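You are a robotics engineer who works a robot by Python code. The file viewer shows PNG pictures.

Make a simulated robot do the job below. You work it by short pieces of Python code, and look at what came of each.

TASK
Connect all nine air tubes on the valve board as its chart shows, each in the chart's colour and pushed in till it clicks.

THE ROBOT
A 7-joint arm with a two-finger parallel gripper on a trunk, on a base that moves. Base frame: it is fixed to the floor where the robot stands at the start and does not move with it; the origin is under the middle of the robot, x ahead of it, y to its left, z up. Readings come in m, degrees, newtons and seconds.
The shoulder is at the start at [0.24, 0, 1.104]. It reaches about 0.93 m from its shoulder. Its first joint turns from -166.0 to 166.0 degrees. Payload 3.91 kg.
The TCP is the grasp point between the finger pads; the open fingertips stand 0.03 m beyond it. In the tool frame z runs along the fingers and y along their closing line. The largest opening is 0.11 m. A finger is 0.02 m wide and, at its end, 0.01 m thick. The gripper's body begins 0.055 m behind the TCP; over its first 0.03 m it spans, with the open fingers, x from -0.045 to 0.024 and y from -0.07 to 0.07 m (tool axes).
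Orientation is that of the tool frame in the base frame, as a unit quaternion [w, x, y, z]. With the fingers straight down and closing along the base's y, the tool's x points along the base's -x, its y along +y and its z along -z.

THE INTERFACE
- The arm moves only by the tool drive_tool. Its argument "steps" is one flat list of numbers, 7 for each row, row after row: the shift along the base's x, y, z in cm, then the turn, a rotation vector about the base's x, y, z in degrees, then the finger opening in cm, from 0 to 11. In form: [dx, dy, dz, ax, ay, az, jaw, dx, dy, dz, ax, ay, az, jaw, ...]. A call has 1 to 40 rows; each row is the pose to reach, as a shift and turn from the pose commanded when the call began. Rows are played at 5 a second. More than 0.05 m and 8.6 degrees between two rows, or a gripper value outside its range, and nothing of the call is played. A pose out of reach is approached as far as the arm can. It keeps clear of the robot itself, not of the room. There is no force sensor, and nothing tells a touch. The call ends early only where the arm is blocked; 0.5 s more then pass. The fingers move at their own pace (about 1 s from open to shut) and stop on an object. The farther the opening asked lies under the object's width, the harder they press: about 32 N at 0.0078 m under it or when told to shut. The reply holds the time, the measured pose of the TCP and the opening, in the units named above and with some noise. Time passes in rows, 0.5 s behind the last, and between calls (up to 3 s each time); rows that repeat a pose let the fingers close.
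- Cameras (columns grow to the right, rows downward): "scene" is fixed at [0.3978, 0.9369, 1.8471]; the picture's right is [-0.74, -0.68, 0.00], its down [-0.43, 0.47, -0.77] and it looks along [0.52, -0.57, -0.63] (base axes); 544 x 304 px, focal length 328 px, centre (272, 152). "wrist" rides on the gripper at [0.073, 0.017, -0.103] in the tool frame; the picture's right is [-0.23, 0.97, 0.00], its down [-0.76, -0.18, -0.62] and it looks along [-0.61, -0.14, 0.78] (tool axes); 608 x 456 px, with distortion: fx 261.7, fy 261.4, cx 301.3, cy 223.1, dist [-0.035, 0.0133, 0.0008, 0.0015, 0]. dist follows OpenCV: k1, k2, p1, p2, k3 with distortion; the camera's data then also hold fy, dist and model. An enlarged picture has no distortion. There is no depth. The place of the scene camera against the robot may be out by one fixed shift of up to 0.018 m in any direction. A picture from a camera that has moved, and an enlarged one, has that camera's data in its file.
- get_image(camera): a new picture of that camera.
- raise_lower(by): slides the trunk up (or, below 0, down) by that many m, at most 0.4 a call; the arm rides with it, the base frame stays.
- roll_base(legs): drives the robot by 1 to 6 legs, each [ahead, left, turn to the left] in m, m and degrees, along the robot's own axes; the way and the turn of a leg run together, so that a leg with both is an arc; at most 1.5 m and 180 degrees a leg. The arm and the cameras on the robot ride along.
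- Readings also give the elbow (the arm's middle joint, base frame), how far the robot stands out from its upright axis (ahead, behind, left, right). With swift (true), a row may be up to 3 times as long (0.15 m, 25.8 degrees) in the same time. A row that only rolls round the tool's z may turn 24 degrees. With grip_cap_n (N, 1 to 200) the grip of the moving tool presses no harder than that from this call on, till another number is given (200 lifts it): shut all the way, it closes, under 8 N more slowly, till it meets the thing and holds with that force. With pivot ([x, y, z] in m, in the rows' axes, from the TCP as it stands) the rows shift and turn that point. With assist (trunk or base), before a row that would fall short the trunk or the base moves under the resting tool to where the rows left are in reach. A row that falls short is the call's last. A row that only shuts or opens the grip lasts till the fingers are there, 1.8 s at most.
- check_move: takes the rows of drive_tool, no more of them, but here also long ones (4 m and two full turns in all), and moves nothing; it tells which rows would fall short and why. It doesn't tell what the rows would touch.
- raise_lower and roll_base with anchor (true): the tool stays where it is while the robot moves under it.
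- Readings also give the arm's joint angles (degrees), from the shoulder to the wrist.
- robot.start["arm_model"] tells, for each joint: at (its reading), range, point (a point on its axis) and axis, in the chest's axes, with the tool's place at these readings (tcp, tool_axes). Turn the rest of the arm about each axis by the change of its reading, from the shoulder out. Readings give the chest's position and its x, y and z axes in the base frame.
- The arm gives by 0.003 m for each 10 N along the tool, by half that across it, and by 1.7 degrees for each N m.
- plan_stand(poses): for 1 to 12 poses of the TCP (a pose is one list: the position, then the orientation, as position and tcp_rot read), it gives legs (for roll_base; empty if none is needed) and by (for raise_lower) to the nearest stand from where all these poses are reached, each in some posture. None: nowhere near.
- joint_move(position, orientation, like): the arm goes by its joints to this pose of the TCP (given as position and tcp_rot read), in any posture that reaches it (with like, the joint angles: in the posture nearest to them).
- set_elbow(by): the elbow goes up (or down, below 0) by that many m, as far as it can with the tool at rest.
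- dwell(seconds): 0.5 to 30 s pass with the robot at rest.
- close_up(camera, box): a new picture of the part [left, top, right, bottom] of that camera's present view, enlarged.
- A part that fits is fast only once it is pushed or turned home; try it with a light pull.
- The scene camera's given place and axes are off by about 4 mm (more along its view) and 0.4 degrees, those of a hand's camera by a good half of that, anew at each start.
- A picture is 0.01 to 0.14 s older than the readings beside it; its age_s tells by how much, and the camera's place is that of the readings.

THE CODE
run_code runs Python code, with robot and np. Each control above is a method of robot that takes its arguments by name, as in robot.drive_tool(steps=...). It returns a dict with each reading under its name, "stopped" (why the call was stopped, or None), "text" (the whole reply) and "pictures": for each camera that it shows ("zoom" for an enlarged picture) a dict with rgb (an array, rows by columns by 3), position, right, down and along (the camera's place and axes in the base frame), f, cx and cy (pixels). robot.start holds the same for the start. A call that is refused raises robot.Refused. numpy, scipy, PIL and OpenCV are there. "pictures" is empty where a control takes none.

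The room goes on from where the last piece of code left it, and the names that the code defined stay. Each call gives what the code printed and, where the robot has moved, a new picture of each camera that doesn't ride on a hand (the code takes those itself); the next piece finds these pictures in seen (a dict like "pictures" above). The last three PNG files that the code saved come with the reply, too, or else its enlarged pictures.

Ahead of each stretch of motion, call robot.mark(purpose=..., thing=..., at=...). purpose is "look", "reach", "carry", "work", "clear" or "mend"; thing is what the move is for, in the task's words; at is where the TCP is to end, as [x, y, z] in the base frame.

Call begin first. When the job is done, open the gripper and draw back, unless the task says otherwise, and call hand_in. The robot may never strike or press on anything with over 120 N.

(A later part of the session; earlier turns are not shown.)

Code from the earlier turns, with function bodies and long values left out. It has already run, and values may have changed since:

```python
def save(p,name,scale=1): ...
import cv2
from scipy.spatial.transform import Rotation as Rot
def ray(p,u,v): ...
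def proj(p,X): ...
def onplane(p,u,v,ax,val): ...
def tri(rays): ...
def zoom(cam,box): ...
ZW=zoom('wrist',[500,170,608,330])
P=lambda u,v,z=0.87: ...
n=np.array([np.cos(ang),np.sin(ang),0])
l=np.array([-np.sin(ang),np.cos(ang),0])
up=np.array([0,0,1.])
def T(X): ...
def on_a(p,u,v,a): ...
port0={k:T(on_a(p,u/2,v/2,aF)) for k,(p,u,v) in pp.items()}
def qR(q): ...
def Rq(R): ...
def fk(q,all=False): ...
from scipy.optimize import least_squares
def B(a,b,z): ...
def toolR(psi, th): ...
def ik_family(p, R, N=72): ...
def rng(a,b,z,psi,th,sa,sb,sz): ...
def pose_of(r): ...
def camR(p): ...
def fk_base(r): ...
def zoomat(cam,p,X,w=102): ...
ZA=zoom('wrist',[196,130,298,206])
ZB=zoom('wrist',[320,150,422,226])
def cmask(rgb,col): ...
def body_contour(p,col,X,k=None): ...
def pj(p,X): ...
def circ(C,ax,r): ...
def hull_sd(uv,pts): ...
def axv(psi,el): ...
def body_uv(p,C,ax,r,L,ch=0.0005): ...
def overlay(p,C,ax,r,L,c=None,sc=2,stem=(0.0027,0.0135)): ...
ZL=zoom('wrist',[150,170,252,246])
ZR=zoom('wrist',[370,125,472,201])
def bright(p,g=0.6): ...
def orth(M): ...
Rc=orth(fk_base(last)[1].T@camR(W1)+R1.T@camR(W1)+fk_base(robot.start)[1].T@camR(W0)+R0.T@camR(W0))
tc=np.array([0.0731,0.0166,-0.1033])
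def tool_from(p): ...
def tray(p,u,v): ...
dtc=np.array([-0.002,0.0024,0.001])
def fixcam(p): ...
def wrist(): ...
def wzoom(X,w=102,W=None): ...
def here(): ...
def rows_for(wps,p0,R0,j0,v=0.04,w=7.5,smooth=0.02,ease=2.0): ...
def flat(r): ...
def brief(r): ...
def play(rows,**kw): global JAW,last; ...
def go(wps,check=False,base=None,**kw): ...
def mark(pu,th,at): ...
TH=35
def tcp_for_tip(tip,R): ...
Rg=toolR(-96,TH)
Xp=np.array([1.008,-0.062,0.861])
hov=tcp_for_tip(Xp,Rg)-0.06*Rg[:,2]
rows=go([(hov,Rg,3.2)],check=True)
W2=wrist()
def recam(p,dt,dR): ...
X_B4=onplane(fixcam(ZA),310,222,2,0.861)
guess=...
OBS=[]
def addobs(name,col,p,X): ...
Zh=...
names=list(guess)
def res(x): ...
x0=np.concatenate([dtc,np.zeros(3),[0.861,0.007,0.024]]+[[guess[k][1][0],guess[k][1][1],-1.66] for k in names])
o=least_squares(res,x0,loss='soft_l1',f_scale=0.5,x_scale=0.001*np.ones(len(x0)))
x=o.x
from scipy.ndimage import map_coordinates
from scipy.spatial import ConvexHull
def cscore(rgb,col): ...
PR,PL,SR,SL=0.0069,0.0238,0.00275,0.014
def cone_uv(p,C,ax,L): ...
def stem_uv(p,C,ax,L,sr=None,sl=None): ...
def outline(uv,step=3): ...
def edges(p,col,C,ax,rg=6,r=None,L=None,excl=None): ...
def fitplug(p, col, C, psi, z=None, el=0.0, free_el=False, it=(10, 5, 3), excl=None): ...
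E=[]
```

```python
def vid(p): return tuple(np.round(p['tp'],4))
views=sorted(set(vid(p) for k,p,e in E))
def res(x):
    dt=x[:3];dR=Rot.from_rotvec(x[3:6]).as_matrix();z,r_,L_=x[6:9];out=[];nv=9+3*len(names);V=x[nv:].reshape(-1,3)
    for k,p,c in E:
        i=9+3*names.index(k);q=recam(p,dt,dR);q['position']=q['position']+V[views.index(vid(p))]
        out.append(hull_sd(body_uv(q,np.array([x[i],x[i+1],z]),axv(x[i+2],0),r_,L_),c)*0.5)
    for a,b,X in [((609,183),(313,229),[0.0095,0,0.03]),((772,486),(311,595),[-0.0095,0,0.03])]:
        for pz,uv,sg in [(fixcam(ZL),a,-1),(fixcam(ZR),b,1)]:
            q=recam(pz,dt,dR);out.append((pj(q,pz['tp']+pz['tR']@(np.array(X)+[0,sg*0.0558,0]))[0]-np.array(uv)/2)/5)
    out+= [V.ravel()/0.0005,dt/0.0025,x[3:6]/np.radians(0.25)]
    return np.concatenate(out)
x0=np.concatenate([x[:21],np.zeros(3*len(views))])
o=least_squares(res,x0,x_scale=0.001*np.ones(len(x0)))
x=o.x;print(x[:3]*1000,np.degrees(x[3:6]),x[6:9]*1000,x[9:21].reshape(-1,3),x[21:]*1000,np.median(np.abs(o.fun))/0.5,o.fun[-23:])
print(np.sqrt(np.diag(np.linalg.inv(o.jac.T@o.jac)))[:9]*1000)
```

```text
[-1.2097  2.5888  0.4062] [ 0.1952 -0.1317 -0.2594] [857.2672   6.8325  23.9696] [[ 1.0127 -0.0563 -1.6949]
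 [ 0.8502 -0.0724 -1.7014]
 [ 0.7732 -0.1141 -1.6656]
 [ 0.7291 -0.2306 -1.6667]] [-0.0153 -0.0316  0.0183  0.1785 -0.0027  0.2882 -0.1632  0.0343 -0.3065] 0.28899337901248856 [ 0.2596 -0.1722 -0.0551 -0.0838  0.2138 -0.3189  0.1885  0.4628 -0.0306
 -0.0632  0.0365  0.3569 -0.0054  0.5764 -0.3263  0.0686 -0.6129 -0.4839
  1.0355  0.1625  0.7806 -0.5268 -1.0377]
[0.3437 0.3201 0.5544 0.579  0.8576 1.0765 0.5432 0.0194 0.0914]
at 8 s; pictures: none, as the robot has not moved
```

```python
dtc=x[:3].copy();dRc=Rot.from_rotvec(x[3:6]).as_matrix();ZP=0.8573;PR,PL=0.00683,0.024
CAL=dict(E=list(E),names=list(names),x=x.copy())
Xp=np.array([x[9],x[10],ZP]);psi=np.degrees(x[11])
Rg=toolR(psi,TH);g=tcp_for_tip(Xp+[0,0,-0.0008],Rg)
mark('reach','first yellow air tube, right plug',g)
r=go([(g,Rg,2.6)],v=0.02)
W3=wrist();print('err',(W3['tp']-g)*1000,(np.array(r['position'])-g)*1000,Rot.from_matrix(W3['tR']@Rg.T).as_rotvec(degrees=True))
Zg=wzoom(Xp,102,W3)
xx,e,rms=fitplug(Zg,'Y',Xp,np.radians(psi),free_el=True);print(xx[:3],np.degrees(xx[3:]),len(e),rms,'in tool',W3['tR'].T@(xx[:3]-W3['tp']))
save(overlay(Zg,xx[:3],axv(xx[3],xx[4]),PR,PL,e),'a.png')
```

```text
t 9.6 stop None pos [1.0123 0.0585 0.8812] open 0.0263 q [57.2, 92.1, -101.5, 74.4, 62.1, -91.3, 110.6] elb [0.6653 0.1092 1.1099] chestz 1.1052
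err [-0.7711  0.8424 -0.1943] [-1.6485  0.4124  0.1254] [-0.018   0.0625  0.3657]
[ 1.0128 -0.0555  0.8581] [-97.1692  -0.1351] 163 0.4076032897201602 in tool [-0.001   0.0007  0.0285]
at 10 s; pictures: scene, a.png
```

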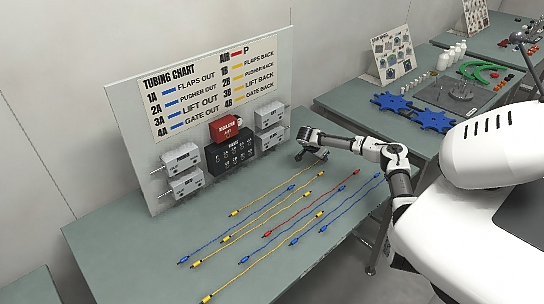

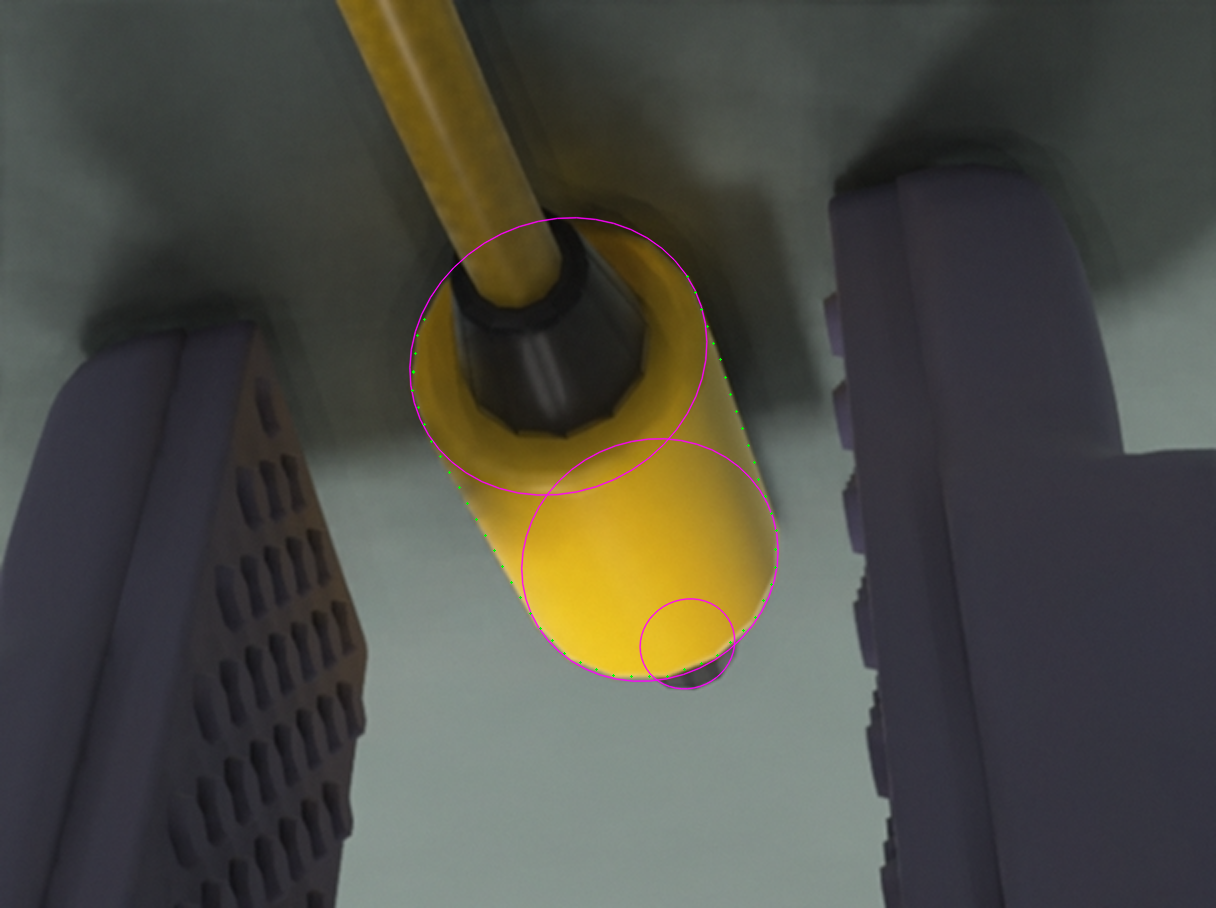

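```python
r=play([[0,0,0,0,0,0,0]])
def held(col,x0=None,name=None,W=None):
    W=W or wrist();Rt_=W['tR'];C=W['tp']+Rt_@(x0 if x0 is not None else np.array([-0.0005,0,0.029]))
    ax=Rt_@np.array([-np.cos(np.radians(TH)),0,np.sin(np.radians(TH))])
    Z=wzoom(C+ax*0.008,102,W)
    xx,e,rms=fitplug(Z,col,C,np.arctan2(ax[1],ax[0]),el=np.arcsin(ax[2]),free_el=True,it=(25,10,5,3))
    a=axv(xx[3],xx[4]);Ct=Rt_.T@(xx[:3]-W['tp']);at=Rt_.T@a
    print('held C',Ct*1000,'pitch',np.degrees(np.arctan2(at[2],-at[0])),'yaw',np.degrees(np.arcsin(at[1])),len(e),round(rms,2),'tip',(Ct+at*0.026)*1000)
    if name: save(overlay(Z,xx[:3],a,PR,PL,e),name)
    return Ct,at,Z,xx
H0=held('Y',name='a.png')
```

```text
t 10.1 stop None pos [1.0122 0.0583 0.8813] open 0.0125 q [57.2, 92.1, -101.5, 74.4, 62.1, -91.3, 110.6] elb [0.6653 0.1092 1.1099] chestz 1.1052
held C [-0.7367  0.1222 28.2202] pitch 35.40711997445731 yaw -0.3807338524119556 94 0.77 tip [-21.9276  -0.0506  43.2838]
at 10 s; pictures: scene, a.png
```

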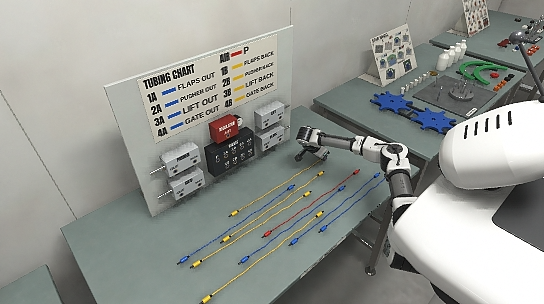

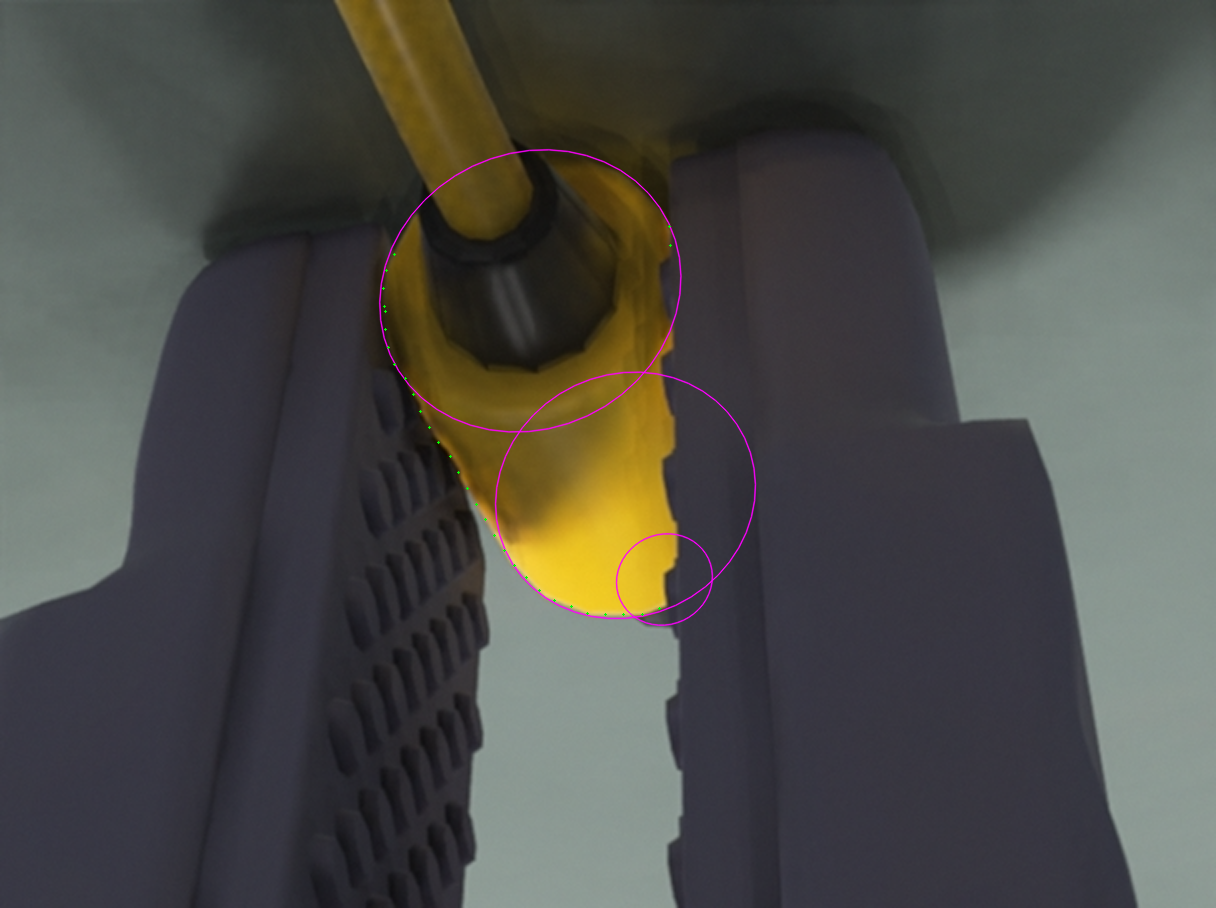

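```python
off=np.array([0.0075,0.022,-0.0127])
PORT={k:B(*(v+off)) for k,v in port0.items()}
PSI_B=-5.5
Rb=toolR(PSI_B,TH)
def tcp_for_stem(Xtip,R,Ct,at): return np.array(Xtip)-R@(Ct+at*0.026)
Ct,at=H0[0],H0[1]
st=tcp_for_stem(PORT['FB']-0.075*n-0.035*l+0.012*up,Rb,Ct,at)
p0,R0_=here()
wps=[(p0+[0,0.004,0.04],R0_,0,0.03),(st,Rb,0)]
rows=go(wps,check=True)
mark('carry','first yellow air tube to FLAPS BACK',st)
r=play(rows)
W4=wrist();print('err',(W4['tp']-st)*1000,Rot.from_matrix(W4['tR']@Rb.T).as_rotvec(degrees=True))
save(W4,'a.png',2)
H1=held('Y',name='b.png',W=W4)
```

```text
16 every row is in reach
t 13.9 stop None pos [1.0586 0.1302 0.9653] open 0.0125 q [71.9, 93.9, -90.2, 88.2, 82.5, -56.6, 19.9] elb [0.5881 0.0624 1.1309] chestz 1.1049
err [-1.5109  0.6895  0.1219] [-0.2731 -0.004  -0.0681]
held C [-3.1028 -0.3546 33.2349] pitch 31.505926825008643 yaw 1.503037045609544 110 1.58 tip [-25.2624   0.3274  46.8175]
at 15 s; pictures: scene, a.png, b.png
```

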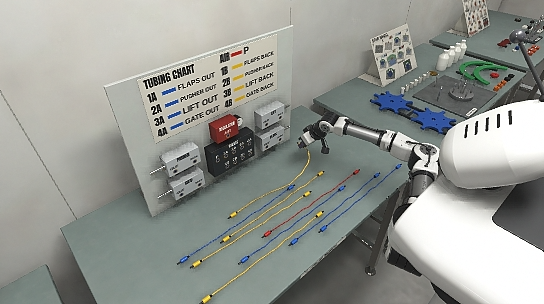

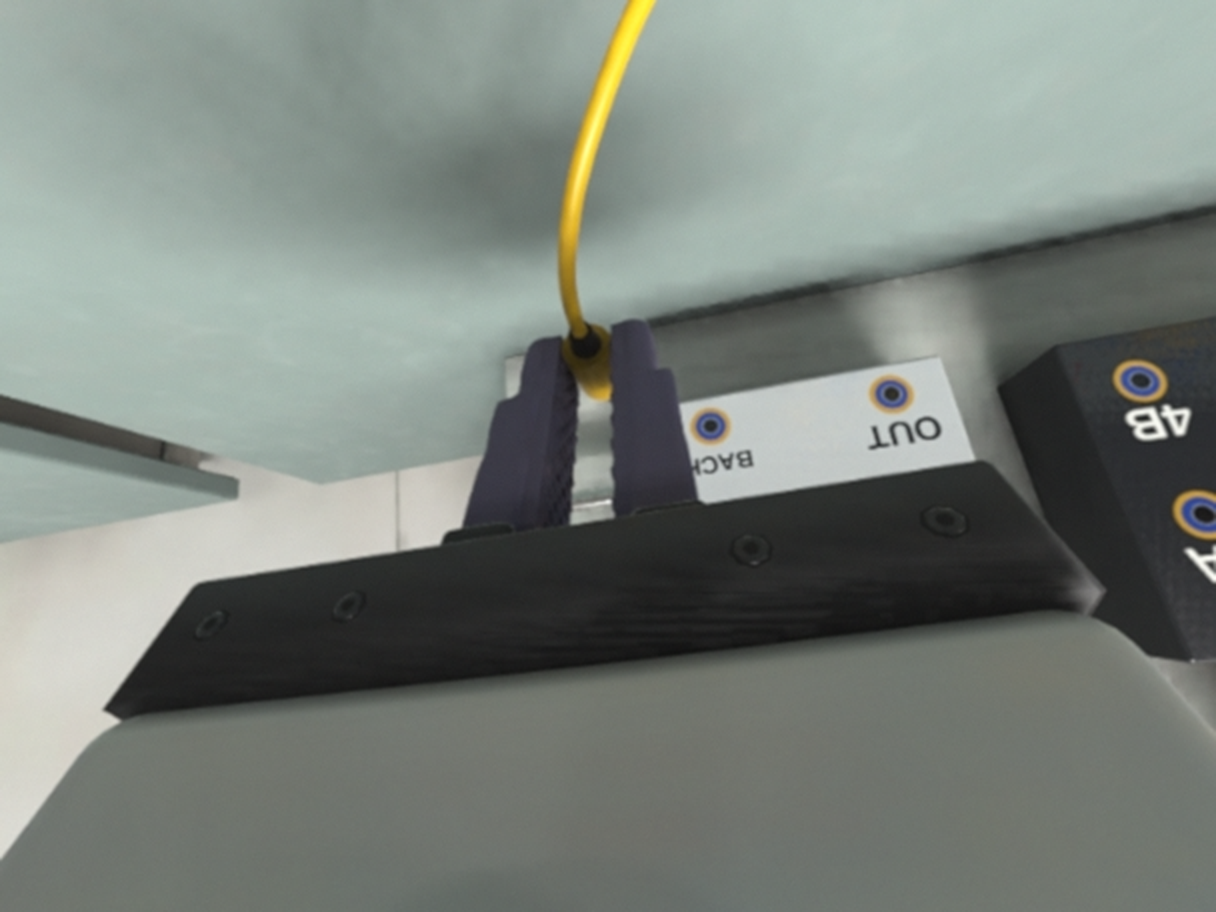

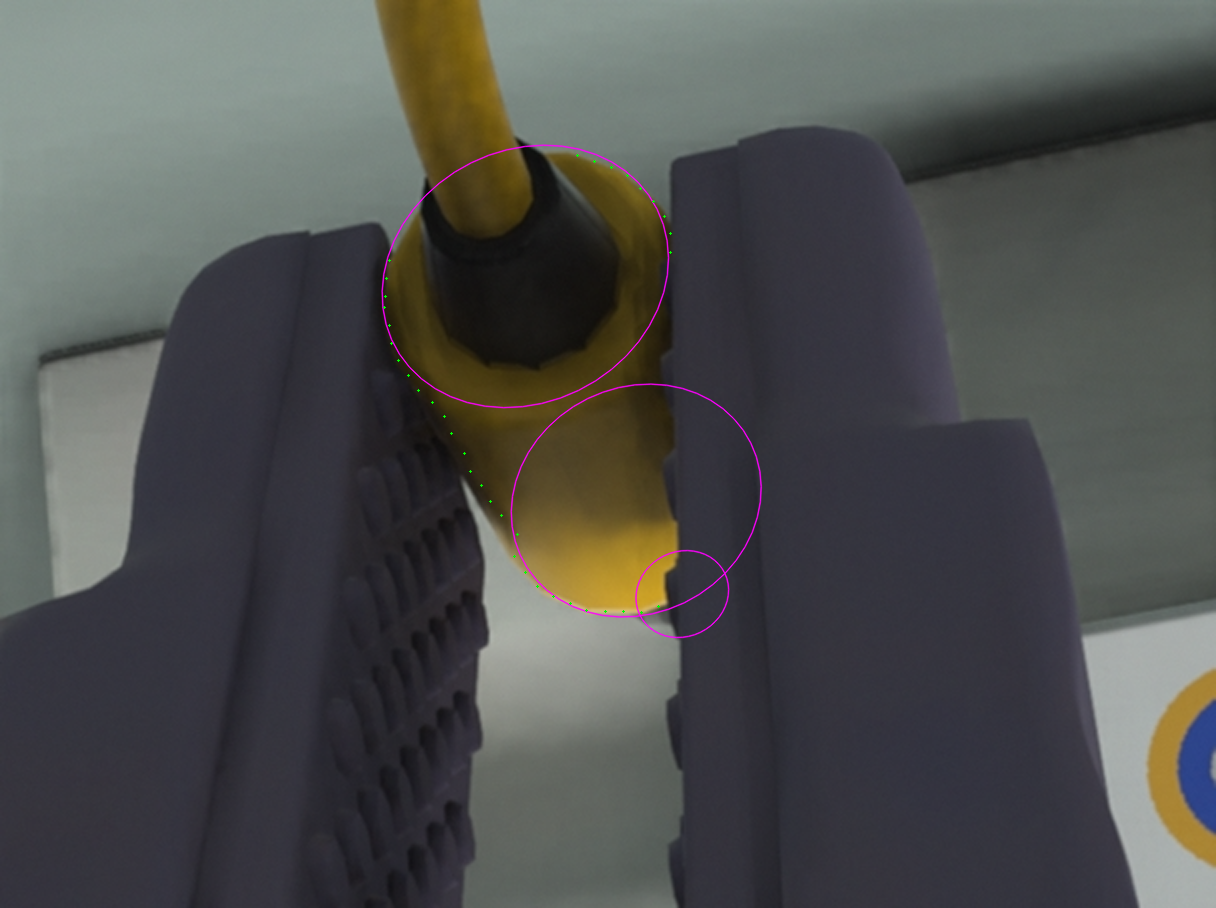

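```python
PZ=[]
for k,uv in {'FB':(355,213),'FO':(446,197),'4B':(570,190)}.items():
    Xg=on_a(W4,*uv,1.1785);print(k,T(Xg),T(PORT[k]))
    z=wzoom(Xg,102,W4);PZ.append((k,z));save(z,k+'.png',2)
```

```text
FB [1.1785 0.1642 0.9346] [1.1785 0.1637 0.93  ]
FO [1.1785 0.2455 0.9344] [1.1785 0.2439 0.9301]
4B [1.1785 0.3415 0.9467] [1.1785 0.3388 0.9419]
at 15 s; pictures: FB.png, FO.png, 4B.png
```

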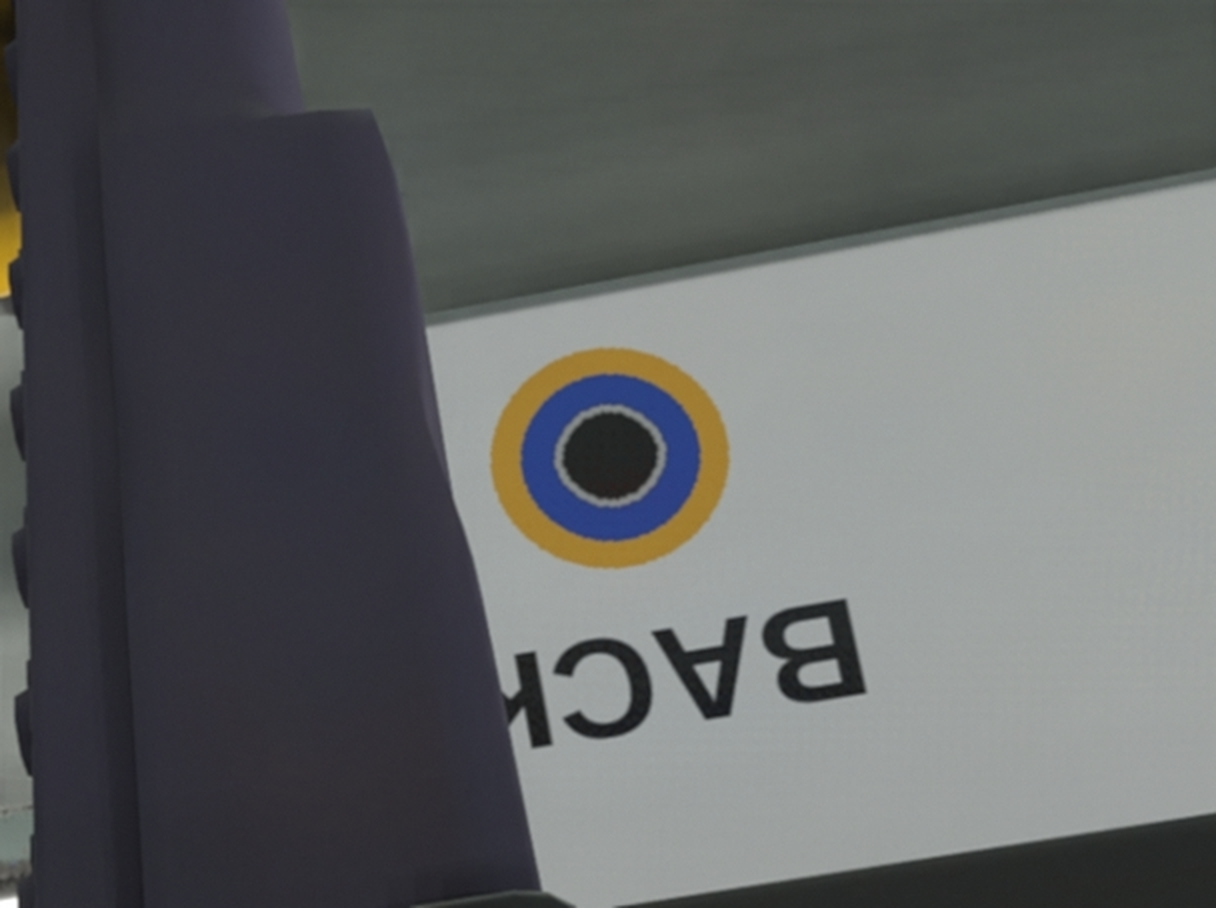

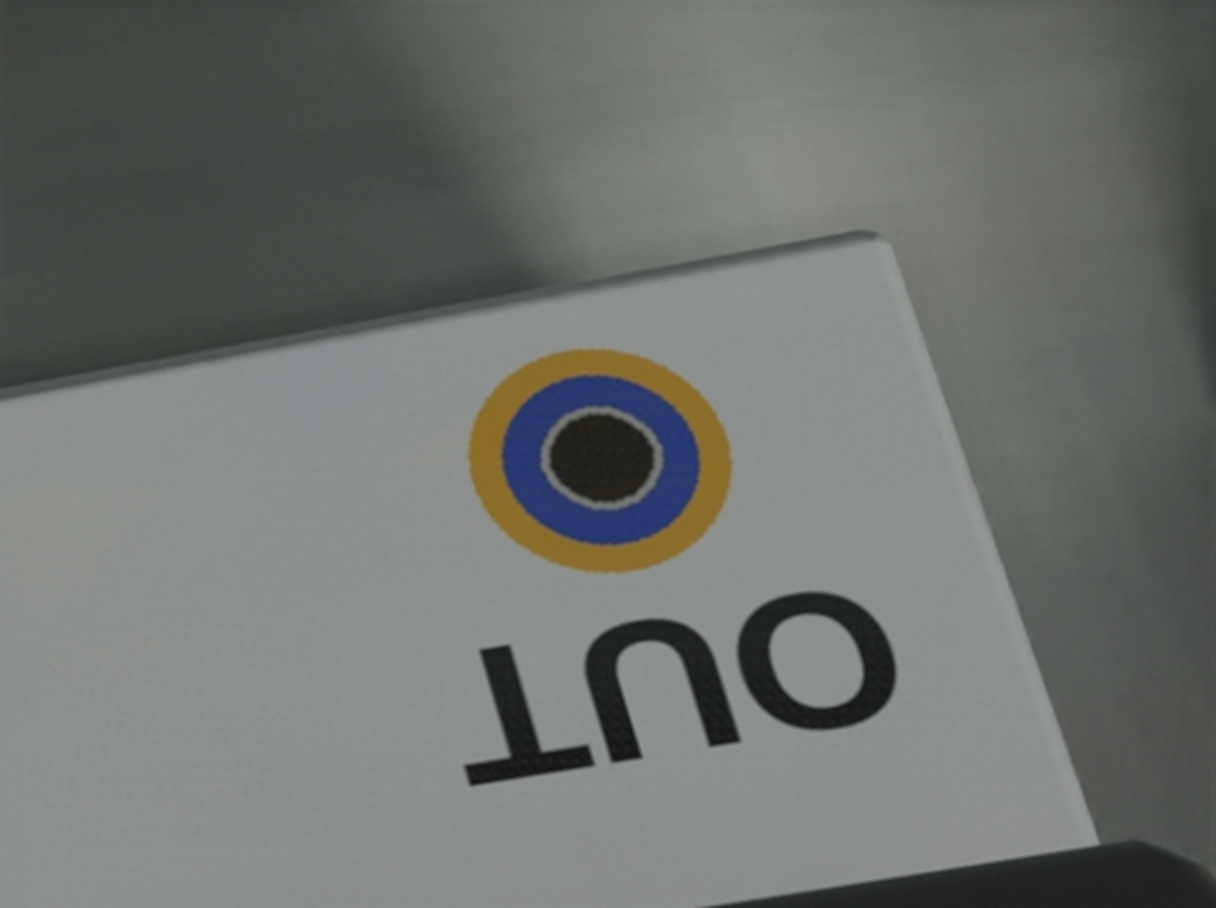

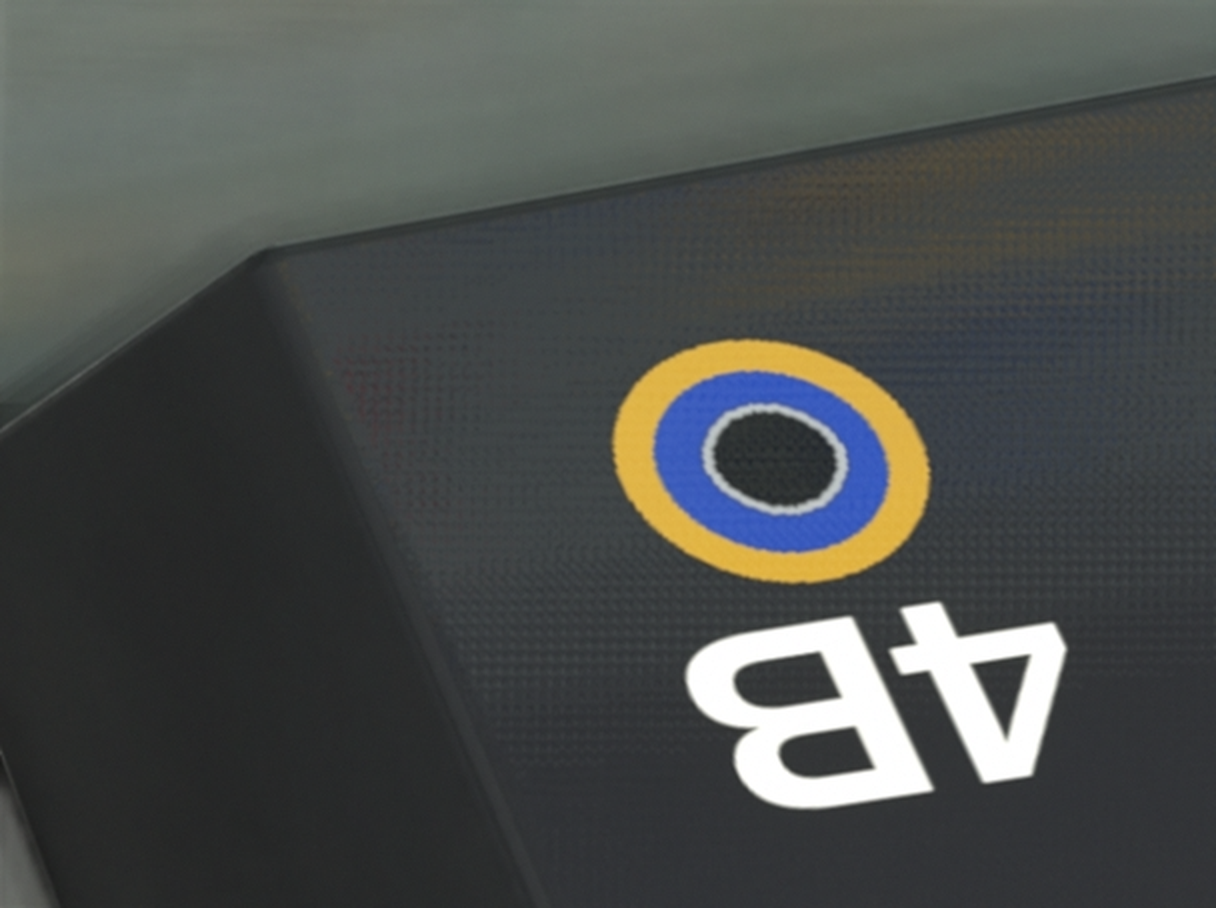

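```python
def ringfit(p,X,it=3):
    img=cv2.GaussianBlur(p['rgb'].astype(float),(0,0),0.8);S=(img[...,0]-img[...,2])/(img.sum(2)+30)
    a=X@n;C=T(X)[1:].copy();th=np.linspace(0,2*np.pi,120,endpoint=False);ok=None
    # coarse: correlate a ring template in the face plane
    gs=np.arange(-0.02,0.02001,0.0002);Bb,Zz=np.meshgrid(gs+C[0],gs+C[1])
    uv=pj(p,a*n+Bb.ravel()[:,None]*l+Zz.ravel()[:,None]*up)-0.5
    I=map_coordinates(S,uv.T[::-1],order=1,cval=0).reshape(Bb.shape).astype(np.float32)
    ts=np.arange(-0.01,0.01001,0.0002);rr=np.hypot(*np.meshgrid(ts,ts));tm=((rr>0.0068)&(rr<0.0088)).astype(np.float32)-((rr>0.0043)&(rr<0.0066))
    m=cv2.matchTemplate(I,tm.astype(np.float32),cv2.TM_CCORR);j=np.unravel_index(m.argmax(),m.shape);C=C+np.array([gs[j[1]+50],gs[j[0]+50]])
    rs=np.arange(0.0052,0.0084,0.00005);rad=0.0067
    for _ in range(it):
        pts=[]
        for t in th:
            Q=np.column_stack([C[0]+rs*np.cos(t),C[1]+rs*np.sin(t)]);uv=pj(p,a*n+Q[:,:1]*l+Q[:,1:]*up)-0.5
            if uv.min()<1 or uv[:,0].max()>S.shape[1]-2 or uv[:,1].max()>S.shape[0]-2: continue
            v=map_coordinates(S,uv.T[::-1],order=1);rgb=np.array([map_coordinates(img[...,c],uv.T[::-1],order=1) for c in range(3)])
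            if v[:10].mean()>-0.15 or v[-10:].mean()<0.15: continue
            d=rgb[0]-rgb[2];lo,hi=d[:10].mean(),d[-10:].mean();w_=np.clip((d-lo)/(hi-lo),0,1)
            r_=rs[-1]-(w_.sum()-0.5)*0.00005;pts.append([C[0]+r_*np.cos(t),C[1]+r_*np.sin(t)])
        pts=np.array(pts)
        if len(pts)<25: return None
        o=least_squares(lambda y:(np.linalg.norm(pts-y[:2],axis=1)-y[2])*1000,[C[0],C[1],rad],loss='soft_l1',f_scale=0.05,x_scale=0.001);C=o.x[:2];rad=o.x[2]
    Xc=B(a,*C);return dict(X=Xc,rad=rad,n=len(pts),rms=float(np.sqrt(np.mean(o.fun**2))),uv=pj(p,Xc)[0],rel=rad/((p['position']-Xc)@-n))
POBS=[]
def slim(p): return {k:v for k,v in p.items() if k!='rgb'}
for k,z in PZ:
    f_=ringfit(z,PORT[k]+0.004*up);print(k,T(f_['X']),f_['rad']*1000,f_['n'],f_['rms']);POBS.append((k,slim(z),f_))
XFB=on_a(PZ[0][1],*POBS[0][2]['uv'],1.175);print(T(XFB))
Ct,at=H0[0],H0[1]
pre=tcp_for_stem(XFB-0.015*n,Rb,Ct,at)
mark('carry','first yellow air tube to FLAPS BACK',pre)
r=go([(pre-0.015*n,Rb,0),(pre,Rb,0,0.015)],v=0.025)
W5=wrist();print('err',T(W5['tp']-pre)*1000,Rot.from_matrix(W5['tR']@Rb.T).as_rotvec(degrees=True))
save(W5,'a.png',2)
for k in ['FO','4B','FB']:
    z=wzoom(PORT[k],102,W5);f_=ringfit(z,PORT[k]+0.004*up)
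    if f_: print(k,T(f_['X']),f_['rad']*1000,f_['n'],f_['rms']);POBS.append((k,slim(z),f_))
save(z,'b.png',2)
```

```text
FB [1.1785 0.1645 0.9346] 6.862313519144929 120 0.020135760876506616
FO [1.1785 0.2452 0.9344] 6.875716548458695 120 0.021830087132891904
4B [1.1785 0.3414 0.9471] 6.883890152680241 120 0.021136253838194865
[1.175  0.1643 0.9357]
t 16.1 stop None pos [1.118  0.1641 0.9593] open 0.0125 q [61.1, 93.4, -91.0, 77.8, 81.9, -56.5, 20.3] elb [0.6446 0.097  1.1287] chestz 1.1052
err [ 0.3824 -0.4064  0.3468] [-0.1497 -0.0107 -0.2751]
FO [1.1785 0.2453 0.9333] 6.894476857510511 120 0.0235758637789507
4B [1.1785 0.3416 0.9463] 6.901654886265392 120 0.026180812306323707
at 16 s; pictures: scene, a.png, b.png
```

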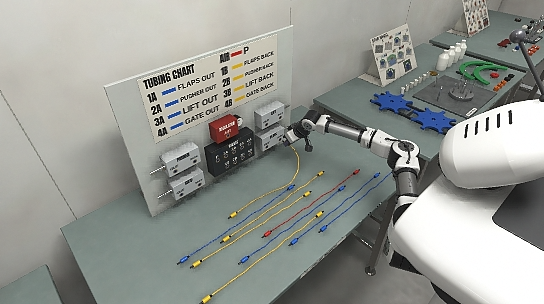

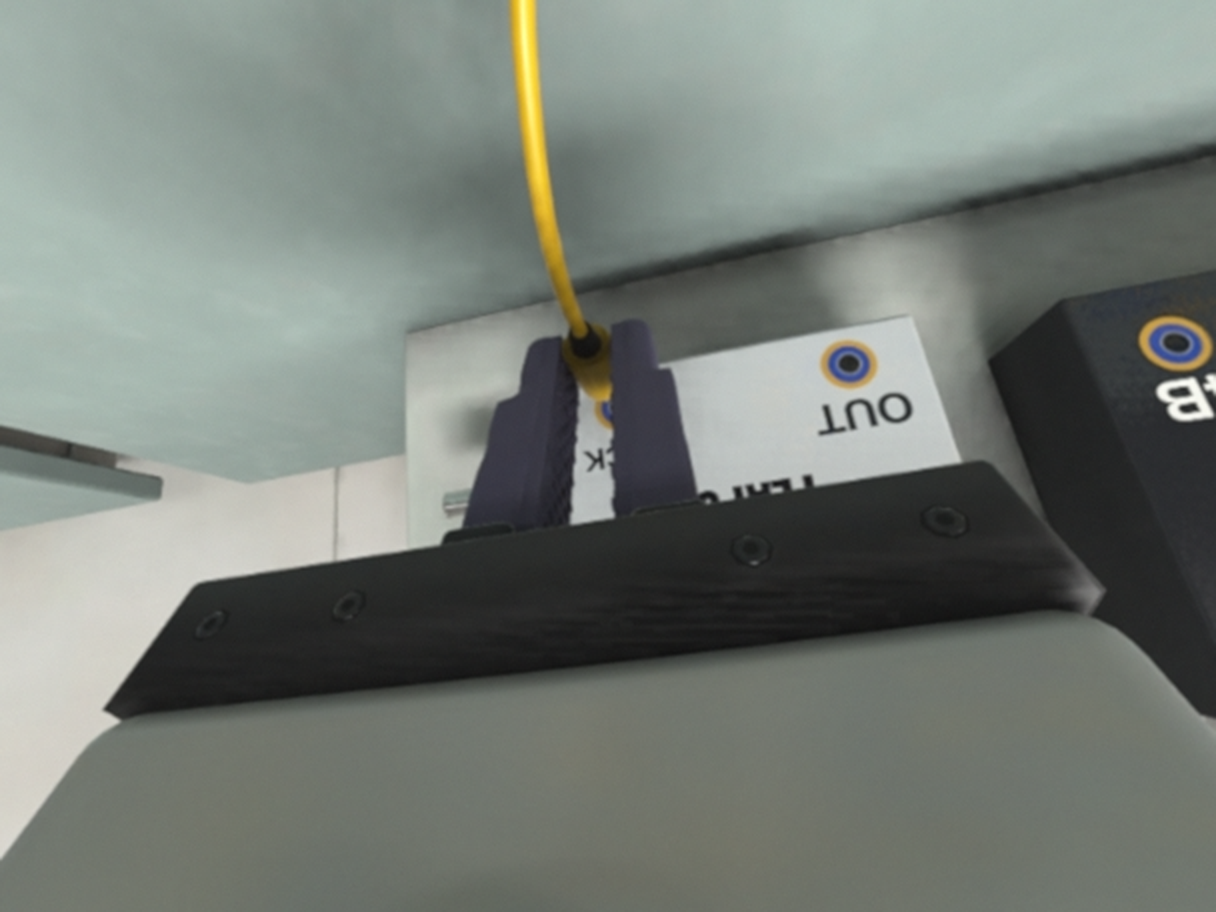

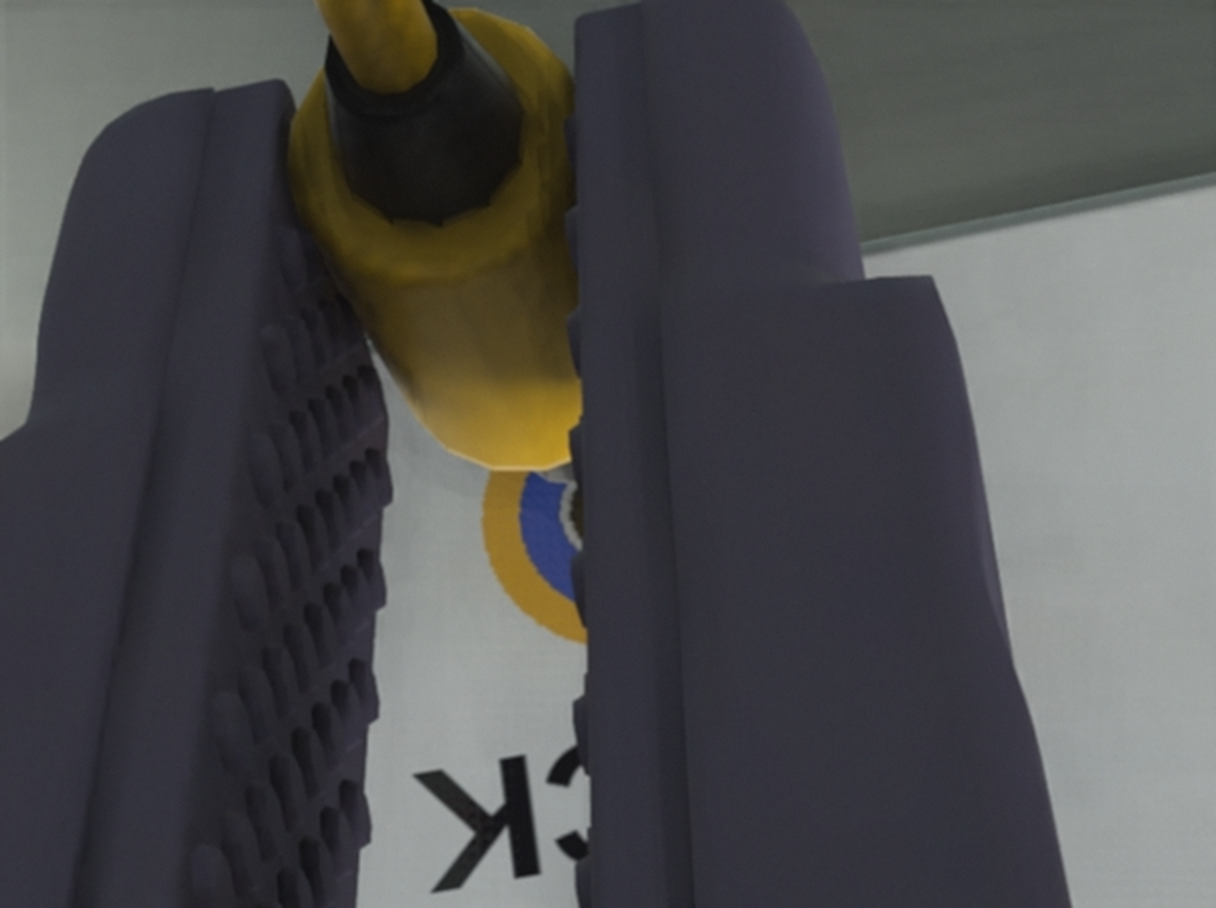

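```python
KEYS=list(PORT)
def board_ba(verbose=True):
    vs=sorted(set(vid(p) for k,p,f in POBS));ks=[k for k in KEYS if any(o[0]==k for o in POBS)]
    cal0=np.concatenate([CAL['x'][:6]]);sg=np.array([.0004,.0004,.0006,.0007,.001,.0012])
    def unpack(x):
        a0,yaw,rad=x[6:9];Pk=x[9:9+2*len(ks)].reshape(-1,2);V=x[9+2*len(ks):].reshape(-1,6)
        X={k:B(a0+yaw*(Pk[i,0]-0.42),Pk[i,0],Pk[i,1]) for i,k in enumerate(ks)}
        return X,V,rad,Pk
    def res(x):
        X,V,rad,Pk=unpack(x);dR=Rot.from_rotvec(x[3:6]).as_matrix();out=[(x[:6]-cal0)/sg,[x[7]/0.01]]
        nn=n-x[7]*l
        for k,p,f in POBS:
            v=V[vs.index(vid(p))];q=dict(p);q['tp']=p['tp']+v[:3];q['tR']=Rot.from_rotvec(v[3:]).as_matrix()@p['tR'];q=recam(q,x[:3],dR)
            sgm=0.35*(120/f['n'])**2*p['f']/1540
            out.append((pj(q,X[k])[0]-f['uv'])/sgm);out.append([(rad/((X[k]-q['position'])@n)/f['rel']-1)/(0.003*(120/f['n'])**2)])
        out+=[V[:,:3].ravel()/0.0003,V[:,3:].ravel()/np.radians(0.05)]
        for A_,B_,db,dz in PAIRS:
            if A_ in ks and B_ in ks:
                d=Pk[ks.index(A_)]-Pk[ks.index(B_)];out.append([(d[0]-db)/0.0003,(d[1]-dz)/0.0003])
        return np.concatenate(out)
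    x0=np.concatenate([cal0,[1.1765,0,0.0068]]+[T(PORT[k])[1:] for k in ks]+[np.zeros(6*len(vs))])
    o=least_squares(res,x0,x_scale=0.001*np.ones(len(x0)),loss='soft_l1',f_scale=2);X,V,rad,Pk=unpack(o.x)
    sd=np.sqrt(np.diag(np.linalg.inv(o.jac.T@o.jac)))
    if verbose:
        print('cal',o.x[:3]*1000,np.degrees(o.x[3:6]),'a0,yaw,rad',o.x[6],np.degrees(o.x[7]),rad*1000,'sd',sd[6]*1000,np.degrees(sd[7]),'rms',np.sqrt(np.mean(o.fun**2)))
        for k in ks: print(' ',k,T(X[k]))
        print(np.column_stack([V[:,:3]*1000,np.degrees(V[:,3:])]))
    return o.x,X,dict(zip(vs,V))
PAIRS=[('FO','FB',0.08,0),('LO','LB',0.08,0),('GO','GB',0.08,0),('PO','PB',0.08,0)]
bx,BX,BV=board_ba()
# in-hand fit: y and yaw fixed by the pads
def grad_edges(p,Pn,N,col,rg=5,sign=1,thr=4):
    img=cv2.GaussianBlur(p['rgb'].astype(float),(0,0),0.8);S=cscore(img,col)
    t=np.arange(-rg-2,rg+2.01,0.25);out=[]
    for q,nn in zip(Pn,N):
        xy=q[None]+t[:,None]*nn-0.5
        if xy.min()<0 or xy[:,0].max()>S.shape[1]-1 or xy[:,1].max()>S.shape[0]-1: continue
        v=map_coordinates(S,xy.T[::-1],order=1);g=np.clip(-sign*np.gradient(v)*4,0,None);j=np.argmax(g[6:-6])+6
        if g[j]<thr: continue
        w_=np.where(g[j-6:j+7]>0.5*g[j],g[j-6:j+7],0);out.append(q+nn*(t[j-6:j+7]@w_/w_.sum()))
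    return np.array(out).reshape(-1,2)
def toolcam(Z):
    q=dict(Z);q['position']=tc+dtc;q['right'],q['down'],q['along']=(dRc@Rc).T;return q
CR=0.0045
def held2(col,Z,C0,pitch0=TH,name=None,fitcr=False,sax=0.0004):
    q=toolcam(Z);ax0=np.array([-np.cos(np.radians(TH)),0,np.sin(np.radians(TH))])
    def un(x): return np.array([x[0],x[1],x[2]]),np.array([-np.cos(x[3])*np.cos(x[4]),np.sin(x[4]),np.sin(x[3])*np.cos(x[4])])
    x=np.array([*C0,np.radians(pitch0),0,CR])
    fing=pj(q,np.array([[X_,Y_,Z_] for X_ in(-.0105,.0105) for Y_ in (0.0058,0.016) for Z_ in (-0.03,0.0305)]))
    for rg in (14,7,4,3):
        C,a=un(x);Pn,N=outline(body_uv(q,C,a,PR,PL));k=(hull_sd(fing,Pn)>3+rg/2)&(hull_sd(cone_uv(q,C,a,PL),Pn)>3)
        e1=grad_edges(q,Pn[k],N[k],col,rg,1)
        Pn,N=outline(pj(q,circ(C-a*PL/2,a,x[5])));k=hull_sd(pj(q,np.vstack([circ(C-a*(PL/2+0.003),a,0.0042),circ(C-a*(PL/2+0.008),a,0.003)])),Pn)>4
        e2=grad_edges(q,Pn[k],N[k],col,rg,-1,3)
        def res(x):
            C,a=un(x)
            return np.concatenate([hull_sd(body_uv(q,C,a,PR,PL),e1)*0.5,hull_sd(pj(q,circ(C-a*PL/2,a,x[5])),e2)*0.5 if len(e2) else [],[(C-C0)@ax0/sax,C[1]/0.0003,x[4]/0.01,(x[5]-CR)/(0.001 if fitcr else 0.00002)]])
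        o=least_squares(res,x,loss='soft_l1',f_scale=0.5,x_scale=[.001,.001,.001,.03,.03,.001]);x=o.x
    C,a=un(x);print('held C',C*1000,'pitch %.2f yaw %.2f'%tuple(np.degrees(x[3:5])),'cr %.2f'%(x[5]*1000),len(e1),len(e2),'med %.2f'%(np.median(np.abs(o.fun))*2),'tip',(C+a*0.026)*1000)
    if name: save(overlay(q,C,a,PR,PL,np.vstack([e1,e2])),name)
    return C,a,x
Cpre=np.array([-0.001,0,0.0286])
def hzoom(): return fixcam(zoom('wrist',[248,146,350,222]))
for Z in (H0[2],H1[2],hzoom()): h=held2('Y',Z,Cpre,fitcr=True,name='a.png')
```

```text
cal [-1.2106  2.5894  0.4074] [ 0.1928 -0.1189 -0.2669] a0,yaw,rad 1.1761695316341414 -0.12514260573209182 6.81780067695124 sd 1.079587922003461 0.22128972082791354 rms 0.4947219071054093
  4B [1.1763 0.3397 0.9473]
  FO [1.1766 0.2446 0.9344]
  FB [1.1767 0.1645 0.9346]
[[-0.03    0.1076 -0.4448  0.0381  0.0215 -0.0197]
 [ 0.03   -0.1076  0.4448 -0.0362 -0.0114  0.0253]]
held C [-1.0273  0.0148 28.7597] pitch 35.30 yaw -0.39 cr 4.03 93 40 med 0.44 tip [-22.2455  -0.16    43.7849]
held C [-1.0967  0.0272 29.1592] pitch 34.80 yaw -0.36 cr 4.16 72 44 med 0.45 tip [-22.4474  -0.1375  43.9956]
held C [-1.3092 -0.0641 29.6167] pitch 34.51 yaw -0.28 cr 4.27 70 47 med 0.59 tip [-22.7345  -0.1909  44.3456]
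at 16 s; pictures: a.png
```

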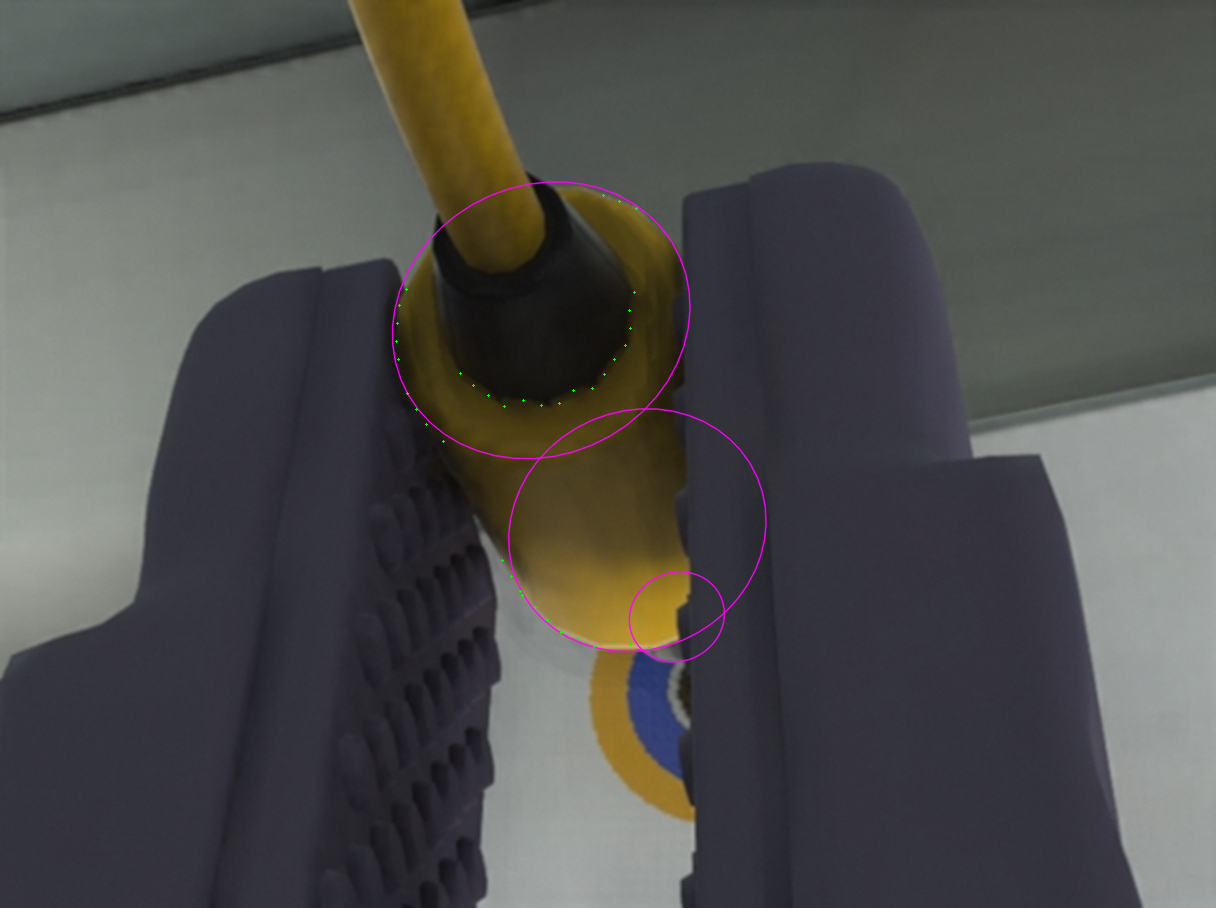

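```python
CR=0.0041
def true_pose(W):
    v=BV.get(vid(W),np.zeros(6));return W['tp']+v[:3],Rot.from_rotvec(v[3:]).as_matrix()@W['tR']
C,a,_=held2('Y',hzoom(),Cpre)
tp,tR=true_pose(W5);tip=tp+tR@(C+a*0.026);d=T(BX['FB']-tip);print('to port',d*1000,'axis',T(tR@a))
def rel(seq,jaw=0):
    return [list(B(*s)*100)+[0,0,0,jaw] for s in seq]
mark('work','push first yellow air tube into FLAPS BACK',tp+B(d[0]+0.014,d[1],d[2]))
r=play(rel([(d[0]*0.35,d[1]*0.7,d[2]*0.7),(d[0]*0.65,d[1],d[2]),(d[0]-0.002,d[1],d[2]),(d[0]+0.001,d[1],d[2]),(d[0]+0.004,d[1],d[2])]))
def observe(keys,W=None,ba=True):
    global bx,BX,BV
    W=W or wrist()
    for k in keys:
        X=BX.get(k,PORT[k]);u,v=proj(W,X)
        if not(15<u<595 and 15<v<270): continue
        z=wzoom(X,102,W);f_=ringfit(z,X)
        if f_ and f_['n']>50 and f_['rms']<0.08: POBS.append((k,slim(z),f_))
    if ba: bx,BX,BV=board_ba(False)
    return W
W6=observe(['FO','4B']);Z=hzoom()
C,a,_=held2('Y',Z,Cpre,name='a.png')
tp6,tR6=true_pose(W6);print('moved',T(tp6-tp)*1000,'tip-port',T(tp6+tR6@(C+a*0.026)-BX['FB'])*1000,Rot.from_matrix(tR6@tR.T).as_rotvec(degrees=True))
save(zoom('scene',[255,115,346,166]),'b.png',2)
```

```text
held C [-0.9687  0.0516 28.9549] pitch 35.08 yaw -0.46 cr 4.10 67 42 med 0.52 tip [-22.245   -0.1563  43.8973]
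to port [15.6782  1.1087 -1.5869] axis [ 0.9999 -0.0124 -0.0007]
t 17.4 stop None pos [1.1361 0.1651 0.9577] open 0.0125 q [57.9, 92.6, -90.6, 72.9, 82.1, -56.7, 18.4] elb [0.6622 0.107  1.1242] chestz 1.1053
held C [-0.9957  0.1271 28.8058] pitch 33.30 yaw -0.06 cr 4.10 72 43 med 0.49 tip [-22.7271   0.0979  43.0796]
moved [18.5771  0.9833 -1.8088] tip-port [2.5562 0.2546 0.7455] [-0.0345  0.0681 -0.026 ]
at 17 s; pictures: scene, a.png, b.png
```

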